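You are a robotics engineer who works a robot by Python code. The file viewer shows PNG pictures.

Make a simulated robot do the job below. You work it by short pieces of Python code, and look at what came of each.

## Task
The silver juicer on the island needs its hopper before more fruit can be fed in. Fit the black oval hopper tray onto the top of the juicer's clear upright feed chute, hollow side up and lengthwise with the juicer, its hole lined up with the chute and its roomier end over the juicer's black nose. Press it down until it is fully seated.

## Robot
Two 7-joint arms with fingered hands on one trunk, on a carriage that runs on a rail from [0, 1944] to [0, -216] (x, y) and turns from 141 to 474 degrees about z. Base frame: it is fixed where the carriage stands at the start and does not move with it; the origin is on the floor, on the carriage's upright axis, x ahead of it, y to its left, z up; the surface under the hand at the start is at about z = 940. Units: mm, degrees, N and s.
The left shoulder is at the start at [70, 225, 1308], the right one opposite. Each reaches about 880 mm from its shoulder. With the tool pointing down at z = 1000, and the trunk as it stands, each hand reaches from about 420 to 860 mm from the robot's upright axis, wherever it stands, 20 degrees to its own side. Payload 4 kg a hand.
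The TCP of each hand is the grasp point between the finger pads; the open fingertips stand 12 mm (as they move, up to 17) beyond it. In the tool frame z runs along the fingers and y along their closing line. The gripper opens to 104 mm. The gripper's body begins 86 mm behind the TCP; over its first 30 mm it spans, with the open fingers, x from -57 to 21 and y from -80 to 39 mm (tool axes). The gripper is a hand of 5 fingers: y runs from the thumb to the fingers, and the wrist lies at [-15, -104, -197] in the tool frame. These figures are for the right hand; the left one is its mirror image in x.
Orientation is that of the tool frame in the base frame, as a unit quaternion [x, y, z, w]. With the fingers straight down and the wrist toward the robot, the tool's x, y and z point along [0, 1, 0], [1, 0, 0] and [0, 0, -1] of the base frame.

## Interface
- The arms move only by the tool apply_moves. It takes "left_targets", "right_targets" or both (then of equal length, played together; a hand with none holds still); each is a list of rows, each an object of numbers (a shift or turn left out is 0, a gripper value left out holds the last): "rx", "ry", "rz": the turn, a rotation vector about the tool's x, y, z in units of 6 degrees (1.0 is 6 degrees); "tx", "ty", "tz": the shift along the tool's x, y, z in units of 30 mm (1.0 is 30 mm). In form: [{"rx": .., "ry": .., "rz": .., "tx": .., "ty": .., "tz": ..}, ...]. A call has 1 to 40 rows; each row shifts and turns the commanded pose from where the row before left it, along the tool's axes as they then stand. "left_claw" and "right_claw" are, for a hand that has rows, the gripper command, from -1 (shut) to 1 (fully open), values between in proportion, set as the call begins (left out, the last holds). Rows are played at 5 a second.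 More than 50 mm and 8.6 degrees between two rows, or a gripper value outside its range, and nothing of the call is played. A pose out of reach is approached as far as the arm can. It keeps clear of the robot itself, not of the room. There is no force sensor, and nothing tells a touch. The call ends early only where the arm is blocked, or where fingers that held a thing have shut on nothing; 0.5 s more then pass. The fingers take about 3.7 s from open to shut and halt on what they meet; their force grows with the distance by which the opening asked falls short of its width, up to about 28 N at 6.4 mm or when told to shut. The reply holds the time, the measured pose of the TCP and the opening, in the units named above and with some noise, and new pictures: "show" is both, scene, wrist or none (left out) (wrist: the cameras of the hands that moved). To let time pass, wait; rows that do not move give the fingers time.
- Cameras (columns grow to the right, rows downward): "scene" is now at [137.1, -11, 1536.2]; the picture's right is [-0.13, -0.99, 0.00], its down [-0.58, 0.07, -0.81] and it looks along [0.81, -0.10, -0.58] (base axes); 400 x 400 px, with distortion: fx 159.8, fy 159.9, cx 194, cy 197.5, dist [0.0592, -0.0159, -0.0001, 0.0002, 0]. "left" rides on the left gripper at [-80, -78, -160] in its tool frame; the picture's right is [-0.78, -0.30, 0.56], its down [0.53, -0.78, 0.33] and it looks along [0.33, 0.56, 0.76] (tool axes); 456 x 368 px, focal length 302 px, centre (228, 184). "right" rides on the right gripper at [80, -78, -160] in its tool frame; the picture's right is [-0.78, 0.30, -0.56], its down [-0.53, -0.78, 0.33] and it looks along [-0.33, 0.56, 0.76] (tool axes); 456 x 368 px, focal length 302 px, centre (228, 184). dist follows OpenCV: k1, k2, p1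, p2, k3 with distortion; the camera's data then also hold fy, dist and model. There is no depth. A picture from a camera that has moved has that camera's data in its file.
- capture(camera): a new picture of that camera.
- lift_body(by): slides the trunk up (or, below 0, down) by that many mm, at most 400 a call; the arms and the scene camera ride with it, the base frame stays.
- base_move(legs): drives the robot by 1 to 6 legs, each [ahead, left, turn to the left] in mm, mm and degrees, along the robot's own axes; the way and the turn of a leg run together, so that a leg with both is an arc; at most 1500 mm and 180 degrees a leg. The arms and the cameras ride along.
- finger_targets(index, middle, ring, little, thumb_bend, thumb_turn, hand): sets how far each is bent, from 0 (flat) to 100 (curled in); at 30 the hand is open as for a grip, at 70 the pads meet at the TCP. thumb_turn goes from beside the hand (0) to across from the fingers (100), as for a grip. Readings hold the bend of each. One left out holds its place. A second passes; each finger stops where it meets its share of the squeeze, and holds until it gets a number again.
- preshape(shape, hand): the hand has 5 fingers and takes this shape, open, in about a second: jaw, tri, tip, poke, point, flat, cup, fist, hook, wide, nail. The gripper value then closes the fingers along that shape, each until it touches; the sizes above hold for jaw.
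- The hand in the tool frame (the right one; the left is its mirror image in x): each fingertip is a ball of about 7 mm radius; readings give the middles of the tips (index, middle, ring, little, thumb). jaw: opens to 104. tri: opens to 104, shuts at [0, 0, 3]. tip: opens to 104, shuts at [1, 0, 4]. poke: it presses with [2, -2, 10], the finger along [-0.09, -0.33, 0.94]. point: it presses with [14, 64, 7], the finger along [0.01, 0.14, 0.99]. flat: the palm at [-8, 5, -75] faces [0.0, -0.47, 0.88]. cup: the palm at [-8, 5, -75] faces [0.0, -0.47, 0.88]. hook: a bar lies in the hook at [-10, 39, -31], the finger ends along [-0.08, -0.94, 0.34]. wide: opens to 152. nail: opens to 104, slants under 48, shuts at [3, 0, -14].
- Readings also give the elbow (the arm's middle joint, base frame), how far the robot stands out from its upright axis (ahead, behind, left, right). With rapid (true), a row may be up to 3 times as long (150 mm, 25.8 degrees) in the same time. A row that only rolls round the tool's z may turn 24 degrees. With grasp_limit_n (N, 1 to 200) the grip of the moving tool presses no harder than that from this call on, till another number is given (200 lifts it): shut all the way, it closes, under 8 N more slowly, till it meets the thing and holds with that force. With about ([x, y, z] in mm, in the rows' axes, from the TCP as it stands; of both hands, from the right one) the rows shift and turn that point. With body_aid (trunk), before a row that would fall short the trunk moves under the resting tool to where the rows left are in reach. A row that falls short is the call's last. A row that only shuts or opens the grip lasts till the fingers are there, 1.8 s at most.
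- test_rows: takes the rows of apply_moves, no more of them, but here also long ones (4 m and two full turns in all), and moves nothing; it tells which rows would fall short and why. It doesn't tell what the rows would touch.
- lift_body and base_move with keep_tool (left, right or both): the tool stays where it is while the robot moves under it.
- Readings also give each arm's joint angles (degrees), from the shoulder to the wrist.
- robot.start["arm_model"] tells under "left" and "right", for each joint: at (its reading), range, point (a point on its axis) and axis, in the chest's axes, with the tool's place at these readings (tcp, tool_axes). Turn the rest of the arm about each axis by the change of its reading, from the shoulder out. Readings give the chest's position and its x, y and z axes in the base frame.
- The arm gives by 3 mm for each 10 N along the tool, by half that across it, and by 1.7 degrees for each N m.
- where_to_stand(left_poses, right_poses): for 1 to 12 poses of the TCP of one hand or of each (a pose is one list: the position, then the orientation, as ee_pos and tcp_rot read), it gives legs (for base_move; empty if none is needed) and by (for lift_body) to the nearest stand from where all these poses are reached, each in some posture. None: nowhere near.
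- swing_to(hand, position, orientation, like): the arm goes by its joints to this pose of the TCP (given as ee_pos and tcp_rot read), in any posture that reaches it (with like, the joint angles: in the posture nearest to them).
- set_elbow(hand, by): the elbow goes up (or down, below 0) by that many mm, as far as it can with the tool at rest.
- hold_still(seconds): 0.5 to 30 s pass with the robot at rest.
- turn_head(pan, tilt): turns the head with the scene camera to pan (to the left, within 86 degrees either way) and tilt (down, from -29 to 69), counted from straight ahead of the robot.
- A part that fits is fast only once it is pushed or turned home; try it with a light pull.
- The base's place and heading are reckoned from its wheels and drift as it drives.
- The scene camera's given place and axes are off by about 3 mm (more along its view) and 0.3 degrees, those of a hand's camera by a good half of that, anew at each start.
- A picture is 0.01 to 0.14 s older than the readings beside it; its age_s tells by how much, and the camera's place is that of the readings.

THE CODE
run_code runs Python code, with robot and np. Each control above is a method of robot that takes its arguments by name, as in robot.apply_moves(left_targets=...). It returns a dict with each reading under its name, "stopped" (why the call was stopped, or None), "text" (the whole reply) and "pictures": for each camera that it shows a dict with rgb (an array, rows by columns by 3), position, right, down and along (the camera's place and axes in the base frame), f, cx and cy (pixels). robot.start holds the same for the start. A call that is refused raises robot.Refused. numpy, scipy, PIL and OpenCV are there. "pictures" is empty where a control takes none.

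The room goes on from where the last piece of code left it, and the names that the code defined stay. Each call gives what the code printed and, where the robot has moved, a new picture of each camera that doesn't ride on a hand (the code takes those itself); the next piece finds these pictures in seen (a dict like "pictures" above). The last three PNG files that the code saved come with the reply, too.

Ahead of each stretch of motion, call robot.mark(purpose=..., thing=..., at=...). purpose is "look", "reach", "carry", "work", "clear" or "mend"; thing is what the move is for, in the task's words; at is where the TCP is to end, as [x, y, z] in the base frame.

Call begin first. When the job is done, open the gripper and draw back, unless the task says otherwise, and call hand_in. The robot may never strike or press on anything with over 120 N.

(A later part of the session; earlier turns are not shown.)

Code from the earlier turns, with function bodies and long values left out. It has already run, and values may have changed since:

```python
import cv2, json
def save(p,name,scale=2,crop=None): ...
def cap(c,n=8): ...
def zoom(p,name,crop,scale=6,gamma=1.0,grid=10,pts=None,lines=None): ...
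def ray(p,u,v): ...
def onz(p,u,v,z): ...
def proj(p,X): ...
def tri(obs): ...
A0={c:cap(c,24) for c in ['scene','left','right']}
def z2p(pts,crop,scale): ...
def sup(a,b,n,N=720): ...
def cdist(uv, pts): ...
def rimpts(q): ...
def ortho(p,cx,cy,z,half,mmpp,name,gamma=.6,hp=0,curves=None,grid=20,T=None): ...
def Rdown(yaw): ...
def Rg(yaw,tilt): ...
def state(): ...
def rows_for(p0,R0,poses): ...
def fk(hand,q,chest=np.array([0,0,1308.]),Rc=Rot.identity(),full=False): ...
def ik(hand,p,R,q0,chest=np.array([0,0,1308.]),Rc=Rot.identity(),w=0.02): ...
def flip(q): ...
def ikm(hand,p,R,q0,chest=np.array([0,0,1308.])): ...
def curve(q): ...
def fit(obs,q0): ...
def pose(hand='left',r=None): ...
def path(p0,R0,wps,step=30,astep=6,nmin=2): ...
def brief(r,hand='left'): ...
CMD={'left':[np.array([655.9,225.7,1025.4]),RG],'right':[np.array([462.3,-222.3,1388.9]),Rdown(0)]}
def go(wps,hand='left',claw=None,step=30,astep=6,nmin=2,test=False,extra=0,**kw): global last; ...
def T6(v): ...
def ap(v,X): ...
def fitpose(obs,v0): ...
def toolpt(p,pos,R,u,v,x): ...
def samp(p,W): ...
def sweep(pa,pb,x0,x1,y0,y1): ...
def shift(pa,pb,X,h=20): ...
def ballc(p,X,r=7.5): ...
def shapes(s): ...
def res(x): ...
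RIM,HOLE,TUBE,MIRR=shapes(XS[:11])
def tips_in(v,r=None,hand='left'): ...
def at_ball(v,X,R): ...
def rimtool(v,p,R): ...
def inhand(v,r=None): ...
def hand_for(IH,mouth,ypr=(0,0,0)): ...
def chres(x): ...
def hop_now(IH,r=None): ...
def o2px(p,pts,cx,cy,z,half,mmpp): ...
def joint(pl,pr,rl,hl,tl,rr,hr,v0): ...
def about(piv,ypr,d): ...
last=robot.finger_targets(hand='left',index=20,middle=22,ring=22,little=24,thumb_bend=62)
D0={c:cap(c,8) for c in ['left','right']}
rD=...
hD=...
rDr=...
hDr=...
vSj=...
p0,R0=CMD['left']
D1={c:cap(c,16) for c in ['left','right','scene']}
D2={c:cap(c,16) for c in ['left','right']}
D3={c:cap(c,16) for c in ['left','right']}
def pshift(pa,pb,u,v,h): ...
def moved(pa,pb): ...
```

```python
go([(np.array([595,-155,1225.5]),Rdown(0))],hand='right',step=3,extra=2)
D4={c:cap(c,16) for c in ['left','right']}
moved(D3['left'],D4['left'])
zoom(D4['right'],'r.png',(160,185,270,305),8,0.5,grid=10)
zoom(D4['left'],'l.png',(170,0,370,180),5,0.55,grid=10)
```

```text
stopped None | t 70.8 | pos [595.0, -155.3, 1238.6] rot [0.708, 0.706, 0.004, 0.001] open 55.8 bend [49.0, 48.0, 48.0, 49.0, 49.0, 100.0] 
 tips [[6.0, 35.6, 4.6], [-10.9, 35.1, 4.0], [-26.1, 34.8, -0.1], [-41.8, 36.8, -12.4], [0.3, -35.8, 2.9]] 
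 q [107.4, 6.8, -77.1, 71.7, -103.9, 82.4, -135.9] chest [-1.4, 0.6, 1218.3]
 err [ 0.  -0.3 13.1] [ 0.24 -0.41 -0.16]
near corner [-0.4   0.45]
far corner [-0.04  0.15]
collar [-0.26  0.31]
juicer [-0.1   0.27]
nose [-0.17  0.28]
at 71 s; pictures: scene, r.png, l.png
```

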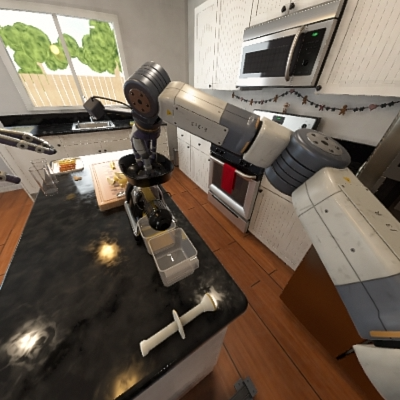

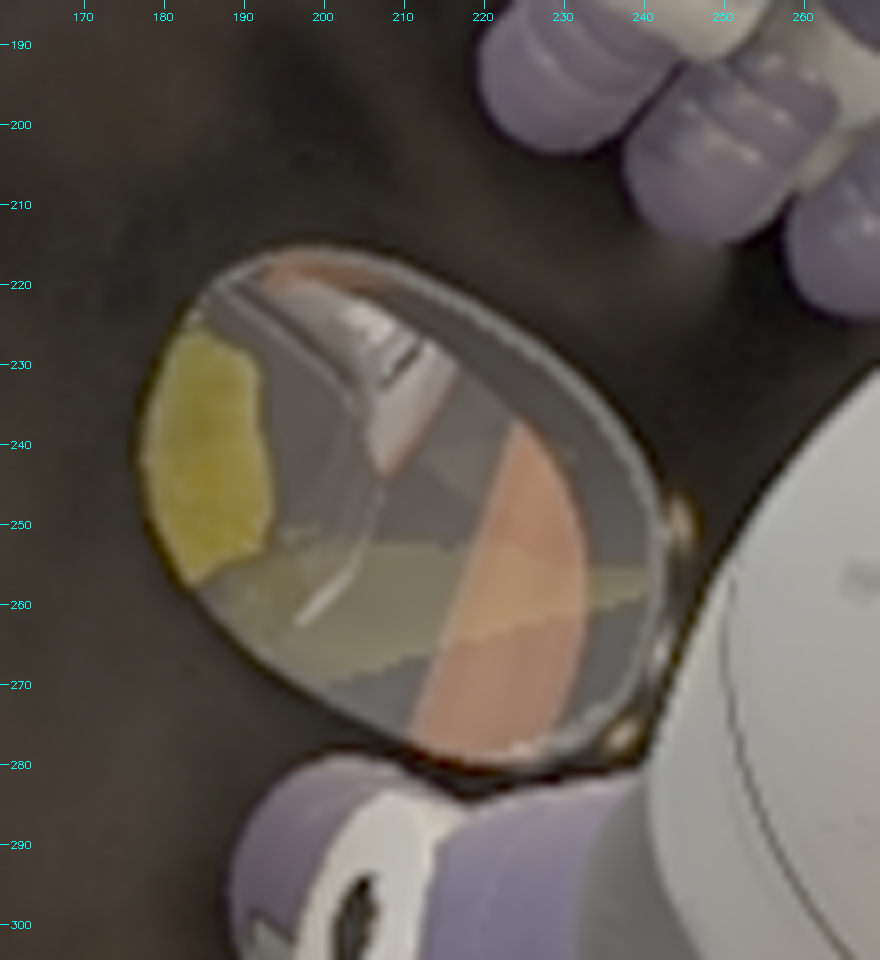

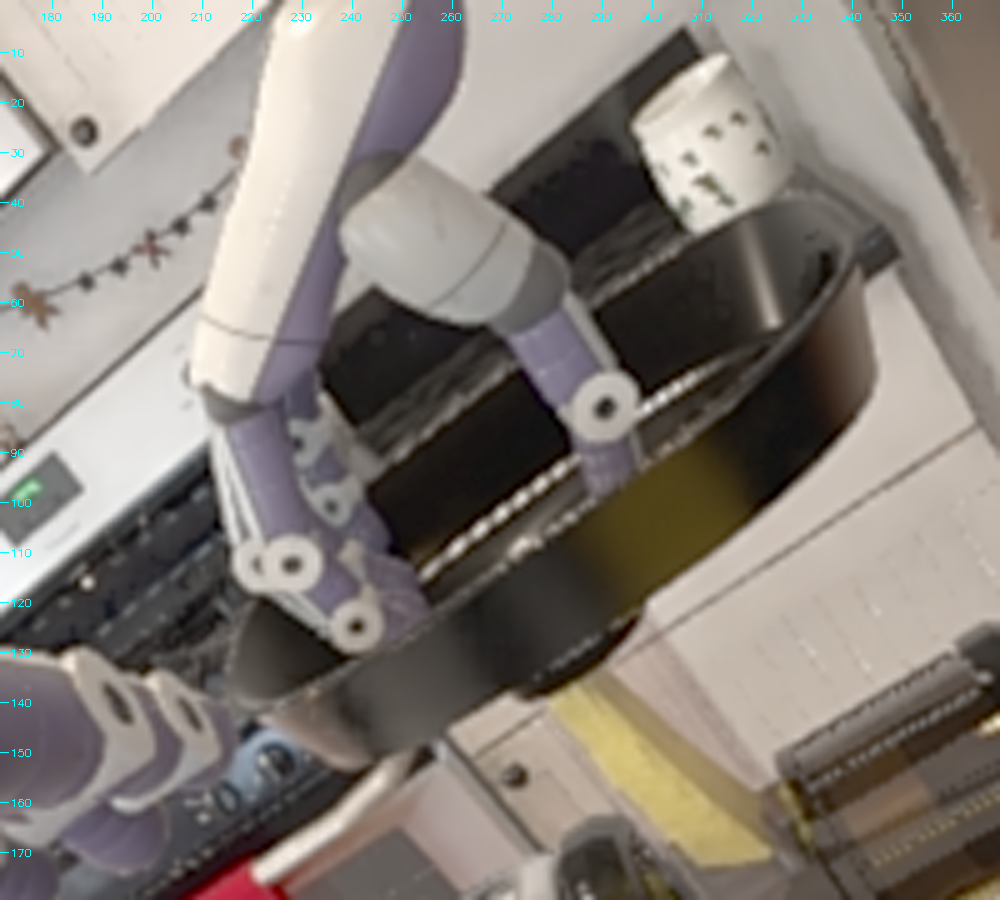

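```python
robot.mark(purpose="clear",thing="black oval hopper tray",at=[480,-260,1385])
go([(np.array([595,-155,1246.]),Rdown(0))],hand='right',step=7)
D5={c:cap(c,16) for c in ['left','right']}
print('vs before press');moved(D2['left'],D5['left'])
print('vs pressed');moved(D4['left'],D5['left'])
zoom(D5['right'],'r.png',(160,185,270,305),8,0.5,grid=10)
```

```text
stopped None | t 72.0 | pos [595.4, -155.7, 1246.4] rot [0.707, 0.707, 0.001, -0.001] open 56.0 bend [49.0, 49.0, 48.0, 49.0, 48.0, 100.0] 
 tips [[6.0, 35.6, 4.6], [-10.9, 35.1, 4.0], [-26.1, 34.8, -0.1], [-41.8, 36.8, -12.4], [-0.3, -35.8, 2.7]] 
 q [108.3, 6.3, -76.7, 70.3, -102.9, 83.2, -137.0] chest [-0.7, -0.1, 1217.6]
 err [ 0.4 -0.7  0.4] [0.16 0.   0.  ]
vs before press
near corner [0.42 1.19]
far corner [0.14 0.09]
collar [0.73 0.84]
juicer [0.08 0.42]
nose [0.08 0.38]
vs pressed
near corner [ 1.25 -0.83]
far corner [ 0.58 -0.9 ]
collar [ 0.93 -0.75]
juicer [ 0.76 -0.64]
nose [ 1.   -0.62]
at 72 s; pictures: scene, r.png
```

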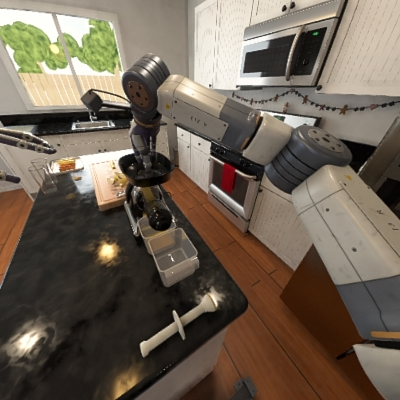

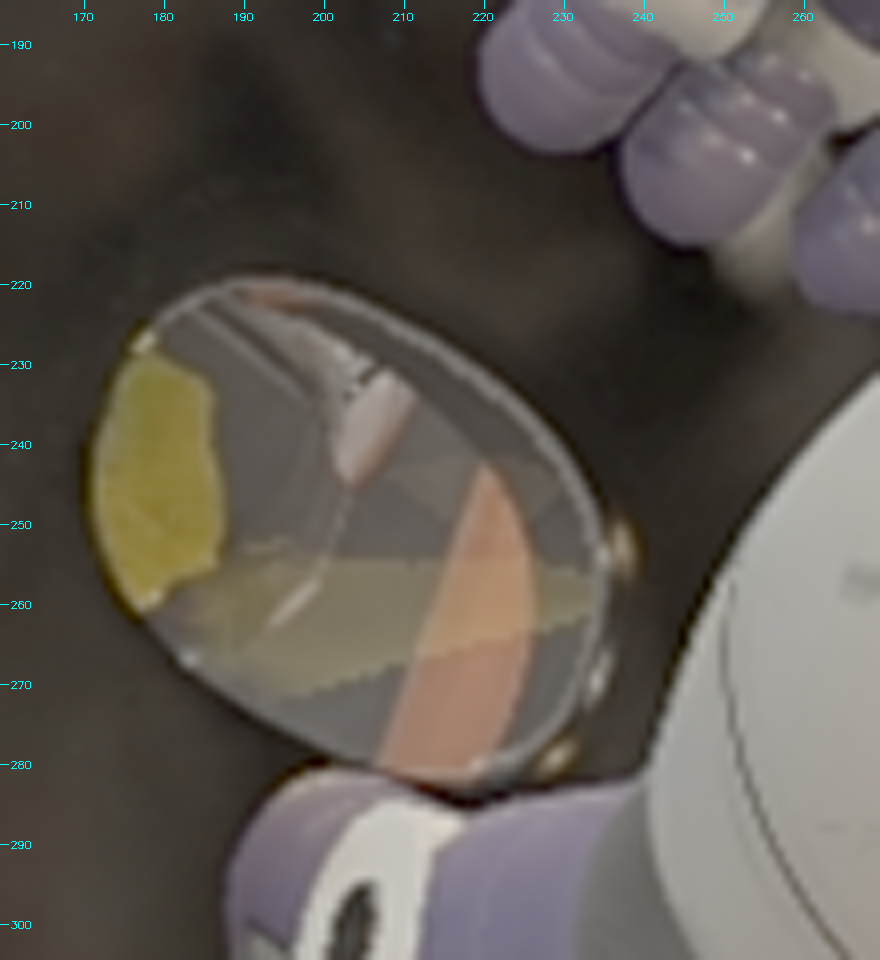

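```python
robot.mark(purpose="reach",thing="black oval hopper tray",at=[673,-155,1249])
RP=Rg(0,-10)
go([(np.array([603,-155,1281.]),Rg(0,-3)),(np.array([672,-155,1281.]),RP),(np.array([673.3,-155,1249.]),RP)],hand='right',claw=30/52-1,step=18)
D6={c:cap(c,12) for c in ['left','right']}
moved(D5['left'],D6['left'])
p,R=pose('right');W=R.apply(last['right_fingertips'])+p
print(tips_in(np.array([581.5,-158.3,1257.8,0,0,0]),hand='right'))
zoom(D6['left'],'l.png',(150,40,370,200),4.5,0.55,grid=10)
zoom(D6['right'],'r.png',(40,120,330,368),3.4,0.5,grid=20,pts=proj(D6['right'],ap(np.array([581.5,-158.3,1257.8,0,0,0]),np.r_[RIM,HOLE]))[::8])
```

```text
10 right hand would fall short: row 6, 7 (row 6: the arm is stretched; short by 7.0 mm and 1.0 degrees; the last pose is in reach with the trunk moved by 50.0 mm; with body_aid the robot looks for a place from which the rows are in reach)
right fingertips at the last pose, as now bent (base frame): [[708.0, -148.0, 1239.0], [708.0, -165.0, 1239.0], [708.0, -181.0, 1243.0], [712.0, -196.0, 1254.0], [638.0, -155.0, 1252.0]]
near corner [ 0. -0.]
far corner [-0.01  0.01]
collar [ 0. -0.]
juicer [ 0. -0.]
nose [0. 0.]
[[ 49.5    8.61 -15.98]
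 [ 49.    -8.29 -15.43]
 [ 48.7  -23.5  -11.37]
 [ 50.7  -39.23   0.88]
 [-21.9    2.31 -14.1 ]]
at 72 s; pictures: scene, l.png, r.png
```

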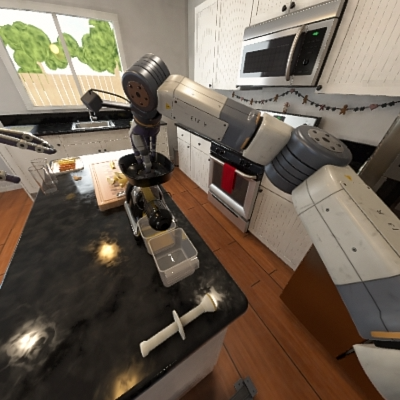

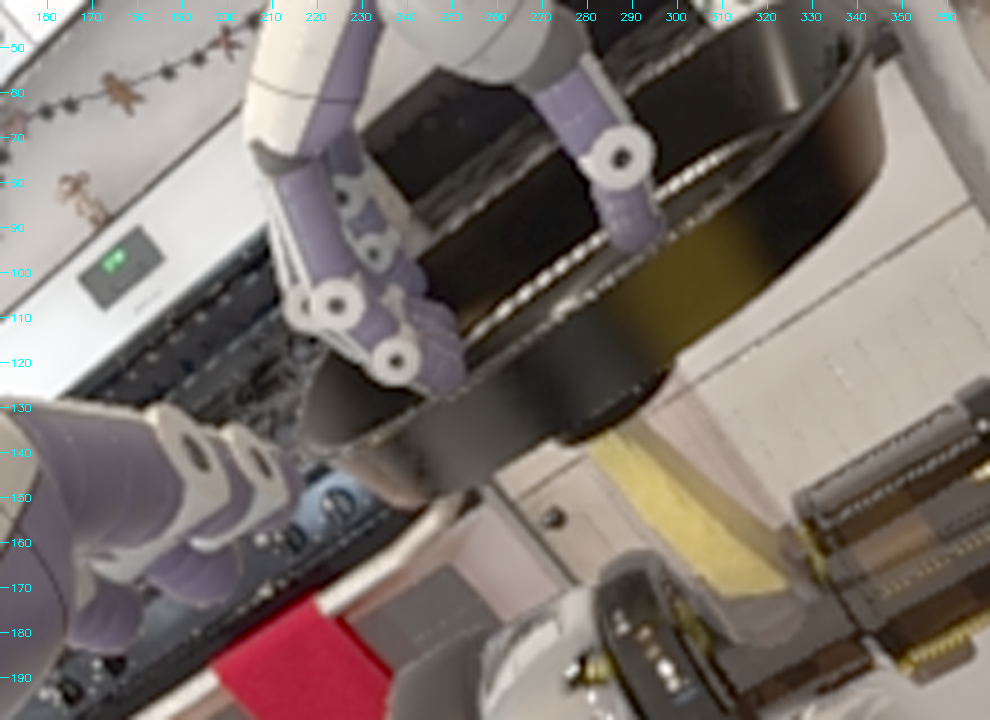

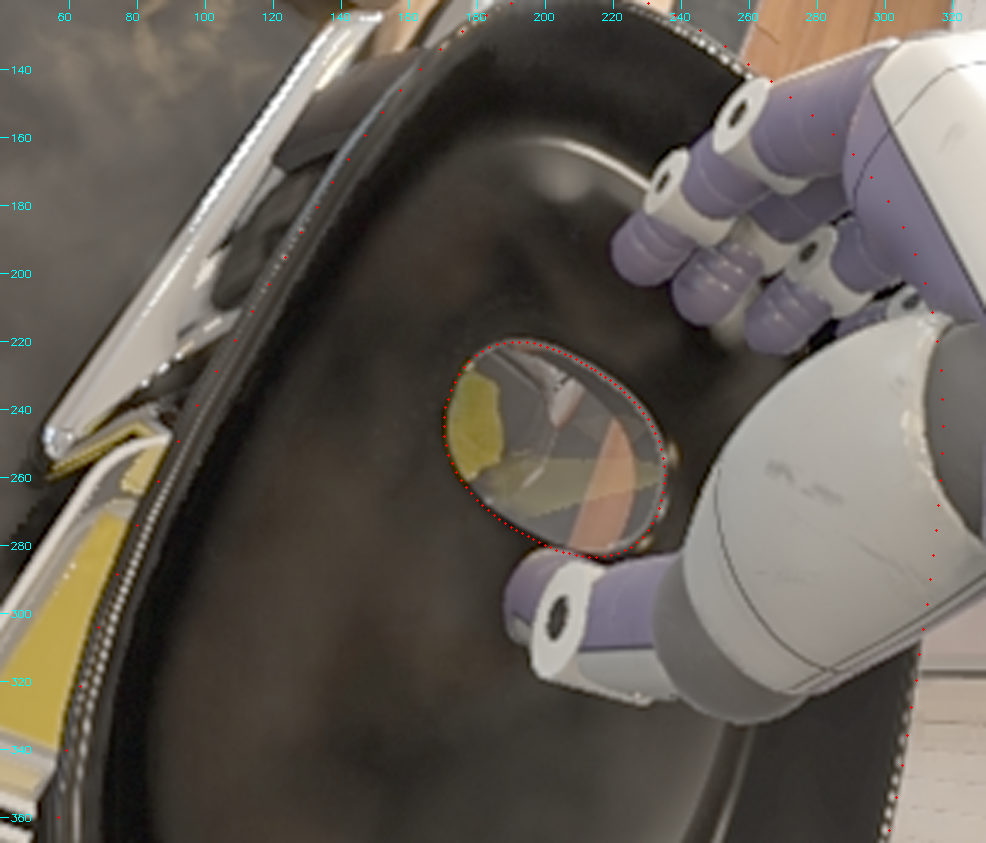

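```python
robot.mark(purpose="reach",thing="black oval hopper tray",at=[489,-156,1249])
RP=Rg(0,18)
go([(np.array([582,-156,1282.]),Rg(0,4)),(np.array([480,-156,1289.]),RP),(np.array([488.8,-156,1249.]),RP)],hand='right',claw=26/52-1,step=18)
D6={c:cap(c,12) for c in ['left','right']}
vF=np.array([581.5,-158.3,1257.8,0,0,0])
print(tips_in(vF,hand='right'))
zoom(D6['left'],'l.png',(200,0,420,180),4.5,0.55,grid=10)
zoom(D6['right'],'r.png',(80,20,380,340),3.2,0.5,grid=20,pts=proj(D6['right'],ap(vF,np.r_[RIM,HOLE]))[::8])
```

```text
stopped None | t 75.2 | pos [489.0, -157.3, 1249.6] rot [0.699, 0.698, 0.112, 0.109] open 26.3 bend [61.0, 60.0, 60.0, 60.0, 61.0, 100.0] 
 tips [[5.9, 20.4, 4.5], [-10.9, 20.2, 4.4], [-27.1, 20.8, -0.6], [-42.8, 23.2, -12.1], [0.7, -20.6, 3.2]] 
 q [108.6, 23.8, -75.3, 112.2, -116.7, 82.8, -111.4] chest [-0.9, 0.1, 1218.0]
 err [ 0.2 -1.3  0.6] [ 0.25  0.02 -0.04]
[[ -71.7     6.88   -6.16]
 [ -71.94   -9.92   -6.2 ]
 [ -72.92  -26.14   -1.33]
 [ -74.2   -41.9    10.28]
 [-111.11    1.76  -17.6 ]]
at 75 s; pictures: scene, l.png, r.png
```

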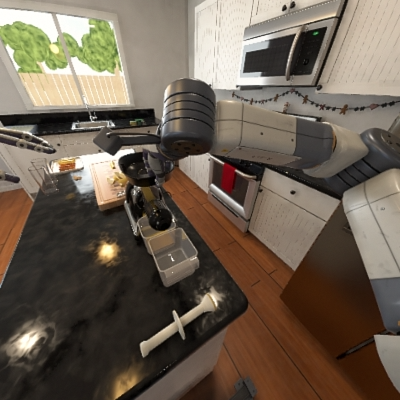

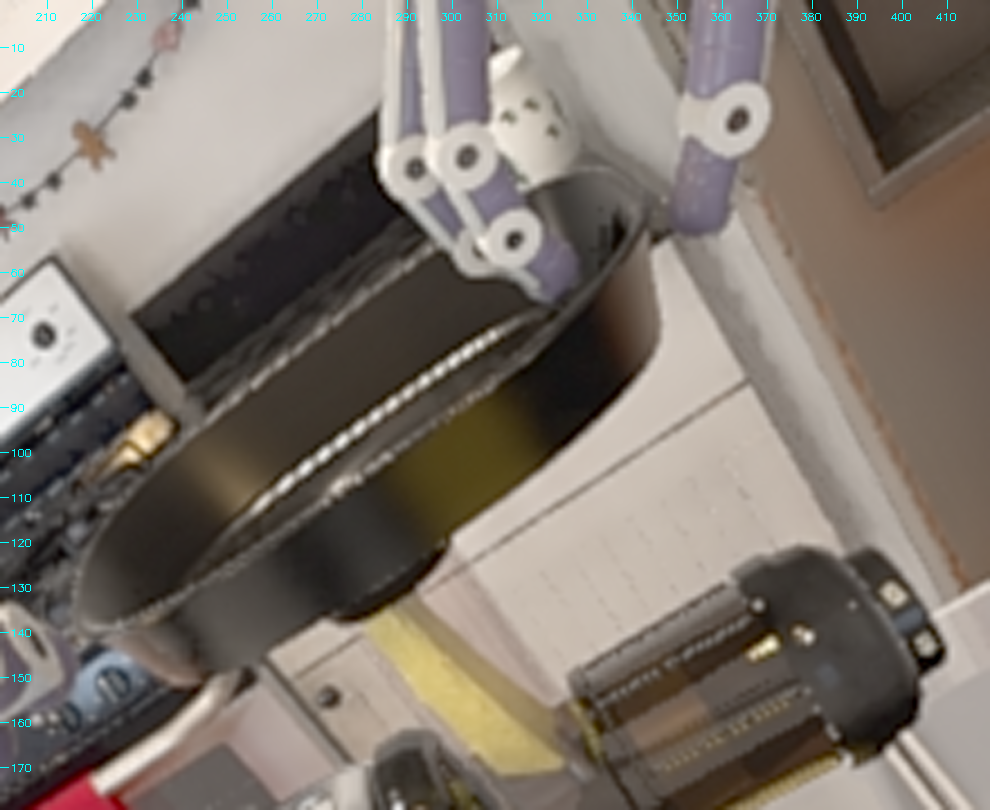

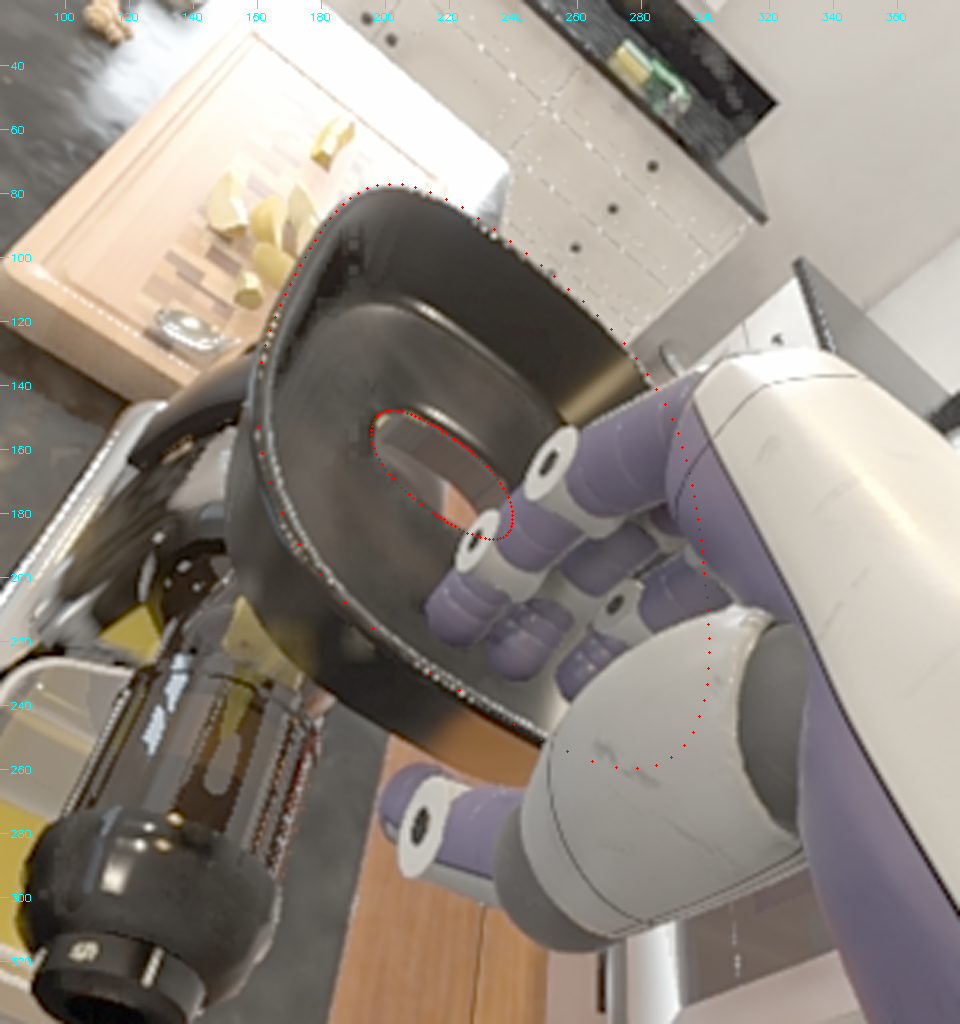

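```python
robot.mark(purpose="work",thing="black oval hopper tray",at=[487.5,-156,1253])
last=robot.apply_moves(right_targets=[{'tx':0}]*2,right_claw=-1,grasp_limit_n=2);brief(last,'right')
D7={c:cap(c,12) for c in ['left']}
moved(D6['left'],D7['left'])
p0,R0=CMD['right']
go([(p0-4.5*R0.apply([0,0,1]),R0)],hand='right',step=2)
D8={c:cap(c,12) for c in ['left','right']}
moved(D6['left'],D8['left'])
print(tips_in(vF,hand='right'))
zoom(D8['left'],'l.png',(200,0,420,180),4.5,0.55,grid=10)
zoom(D8['right'],'r.png',(80,20,380,340),3.2,0.5,grid=20,pts=proj(D8['right'],ap(vF,np.r_[RIM,HOLE]))[::8])
```

```text
stopped None | t 77.2 | pos [489.2, -157.1, 1249.6] rot [0.698, 0.699, 0.11, 0.111] open 4.1 bend [70.0, 70.0, 68.0, 68.0, 67.0, 100.0] 
 tips [[5.5, 7.1, 3.2], [-10.7, 7.1, 4.9], [-29.4, 10.4, -1.0], [-42.7, 11.6, -12.3], [0.4, -11.7, 2.7]] 
 q [108.6, 23.8, -75.3, 112.2, -116.5, 82.7, -111.7] chest [-0.5, 0.2, 1218.0]
near corner [-0.05 -0.35]
far corner [-0.03 -0.06]
collar [-0.   -0.27]
juicer [-0.08 -0.19]
nose [-0.08 -0.14]
stopped None | t 78.3 | pos [488.7, -156.2, 1251.8] rot [0.698, 0.699, 0.111, 0.11] open 4.2 bend [70.0, 70.0, 68.0, 68.0, 67.0, 100.0] 
 tips [[5.5, 7.1, 3.2], [-10.7, 6.8, 4.0], [-29.4, 10.4, -1.0], [-43.0, 13.4, -12.8], [0.4, -11.7, 2.7]] 
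 q [108.9, 23.6, -75.0, 112.1, -116.2, 83.0, -111.6] chest [-0.5, -0.6, 1218.3]
 err [ 1.29 -0.2  -1.48] [0.07 0.02 0.09]
near corner [ 0.08 -0.45]
far corner [-0.07 -0.17]
collar [ 0.05 -0.17]
juicer [ 0.03 -0.14]
nose [ 0.05 -0.13]
[[ -85.07    7.61   -6.85]
 [ -85.08   -8.59   -7.72]
 [ -83.17  -27.29   -1.87]
 [ -83.94  -40.9    10.26]
 [-103.1     2.49  -12.18]]
at 78 s; pictures: scene, l.png, r.png
```

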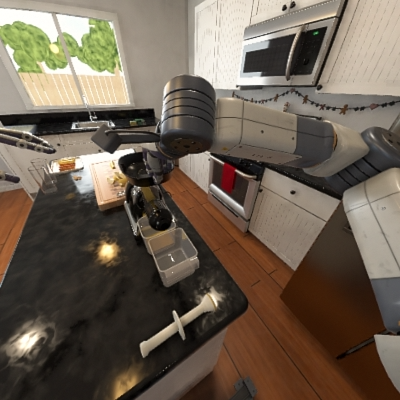

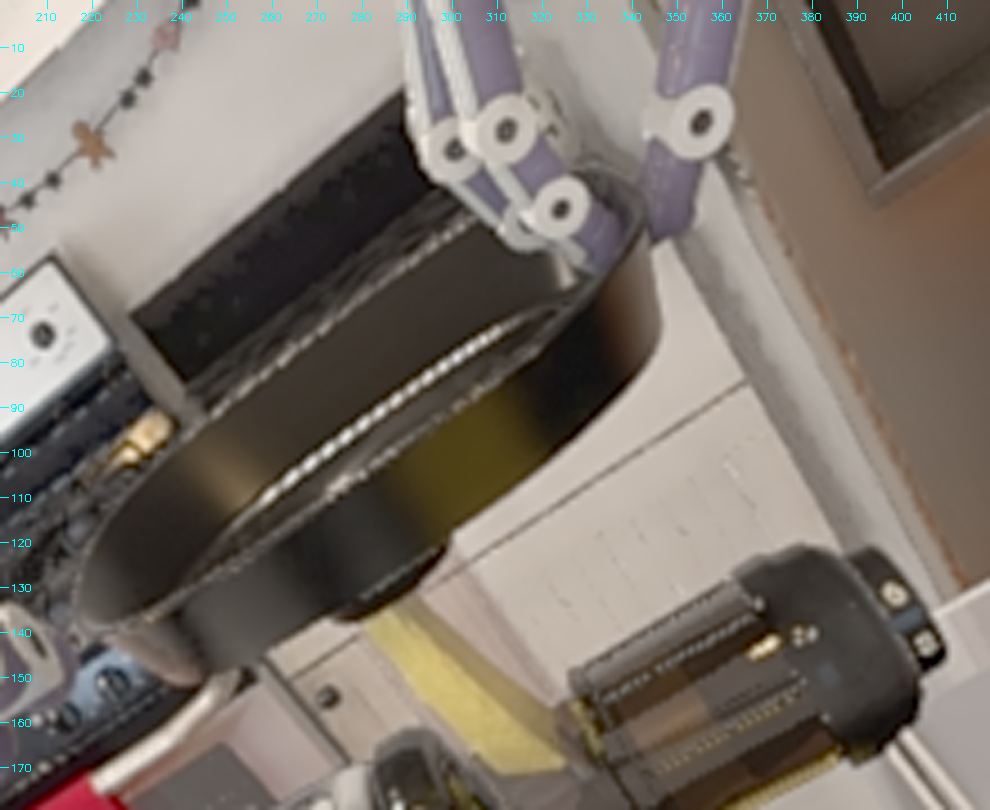

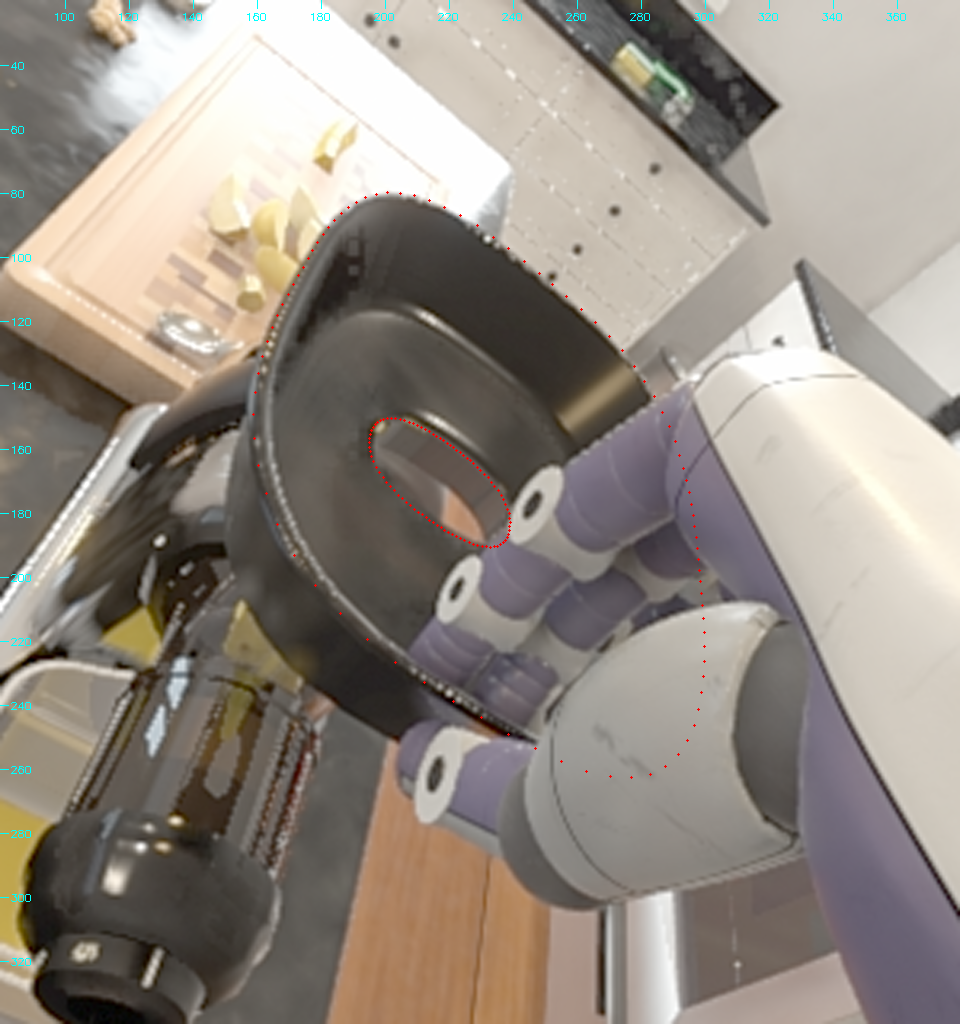

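```python
robot.mark(purpose="clear",thing="black oval hopper tray",at=[455,-225,1385])
p0,R0=CMD['right']
wps=[(p0+[-12,0,40],R0),(np.array([455,-225,1385.]),Rg(0,6))]
rows=[{'tx':0}]*3+rows_for(p0,R0,path(p0,R0,wps,step=18))
t=robot.test_rows(right_targets=rows)['text'];print(t)
if 'fall short' not in t:
    last=robot.apply_moves(right_targets=rows,right_claw=1,grasp_limit_n=200);brief(last,'right');brief(last)
E={c:cap(c,12) for c in ['left','right','scene']}
moved(D5['left'],E['left'])
for X in ([478,-157,1078],[904,-75,985],[470,-100,1030],[520,-110,1030]):
    try: print(X,shift(A0['right'],E['right'],np.array(X),14))
    except Exception as e: print(X,'n/a')
save(E['left'],'l.png',2);save(E['right'],'r.png',2);zoom(E['scene'],'s.png',(70,130,240,370),4,0.7,grid=0)
```

```text
every row is in reach
right fingertips at the last pose, as now bent (base frame): [[463.0, -219.0, 1383.0], [463.0, -236.0, 1382.0], [467.0, -253.0, 1386.0], [467.0, -268.0, 1398.0], [444.0, -225.0, 1381.0]]
stopped None | t 82.9 | pos [455.2, -225.6, 1385.8] rot [0.705, 0.707, 0.036, 0.038] open 102.9 bend [33.0, 30.0, 30.0, 31.0, 30.0, 97.0] 
 tips [[6.1, 54.1, 3.8], [-12.2, 59.7, 3.8], [-27.2, 59.4, -0.3], [-43.1, 56.8, -19.8], [-0.1, -60.6, 0.5]] 
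 q [120.4, 24.8, -65.8, 89.3, -92.9, 96.2, -134.5] chest [-0.2, -1.0, 1216.4]
stopped None | t 82.9 | pos [619.0, 110.3, 1274.6] rot [0.97, 0.035, 0.007, 0.241] open 83.7 bend [20.0, 22.0, 22.0, 25.0, 59.0, 99.0] 
 tips [[-7.8, 73.0, -4.6], [10.3, 72.9, 2.3], [28.9, 70.3, -4.1], [44.1, 60.7, -22.0], [-1.2, -25.0, 4.4]] 
 q [94.9, 72.4, -64.0, 83.9, -43.9, 75.0, 135.4] chest [-0.2, -1.0, 1216.4]
near corner [-0.04 -0.49]
far corner [-0.15 -0.08]
collar [-0.04 -0.26]
juicer [-0.06 -0.15]
nose [-0.07 -0.22]
[478, -157, 1078] (array([ 0.3 , -1.03], dtype=float32), 0.88)
[904, -75, 985] n/a
[470, -100, 1030] (array([ 4.02, -4.49], dtype=float32), 0.72)
[520, -110, 1030] (array([ 0.11, -0.27], dtype=float32), 0.96)
at 83 s; pictures: scene, l.png, r.png, s.png
```

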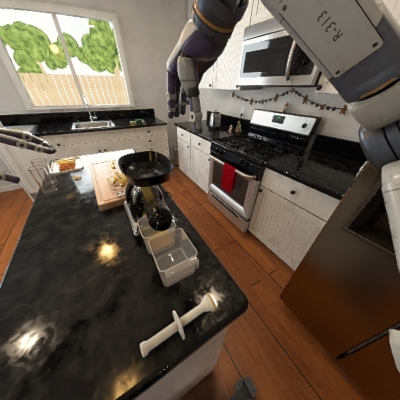

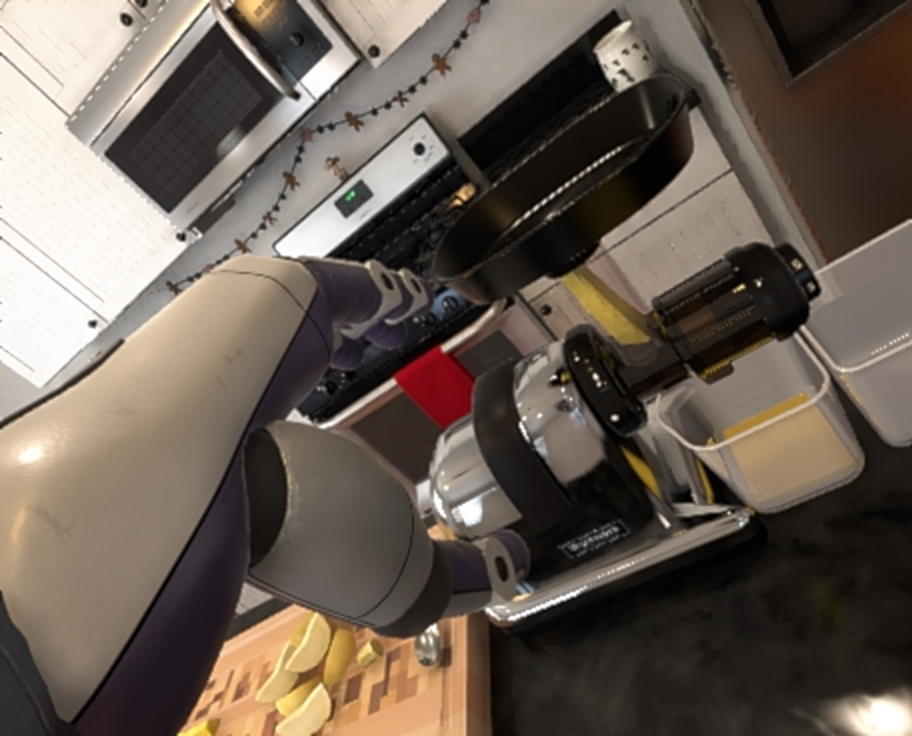

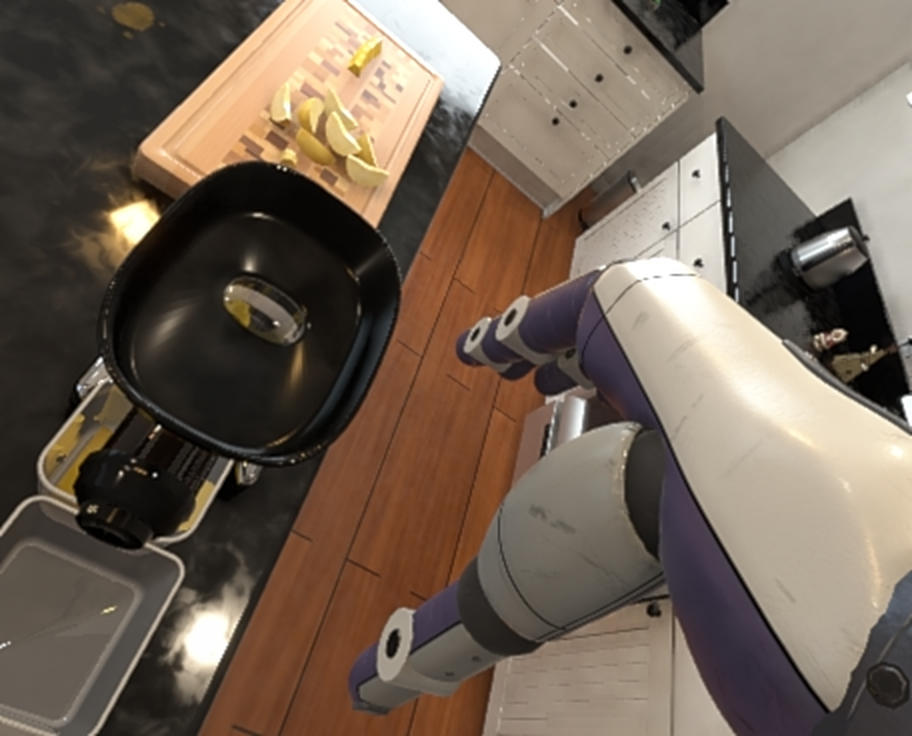

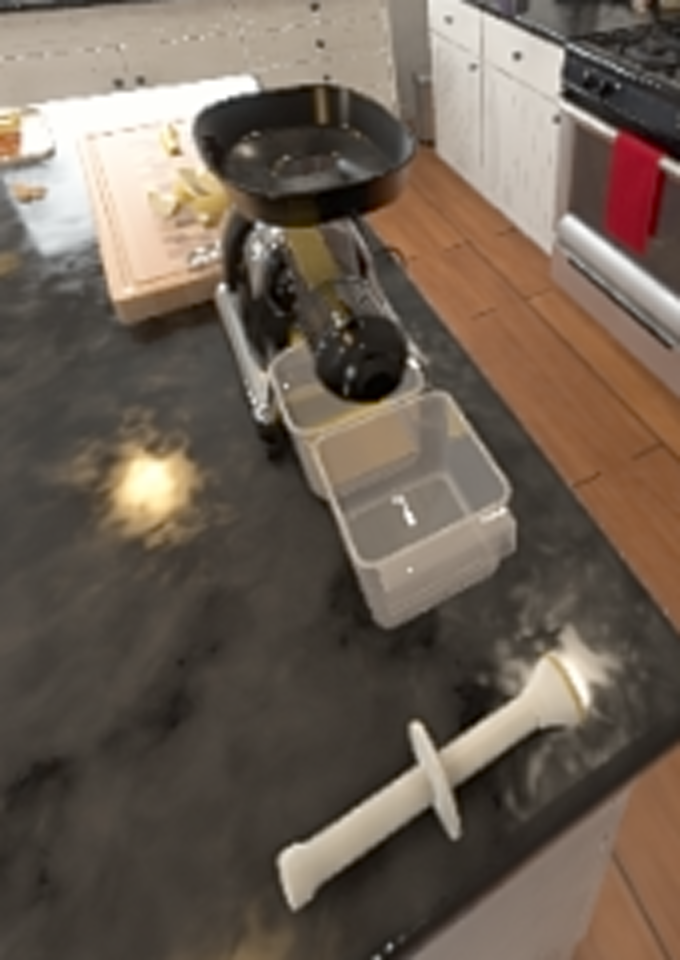

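Request:
hand_in()

```text
Handed in.
```

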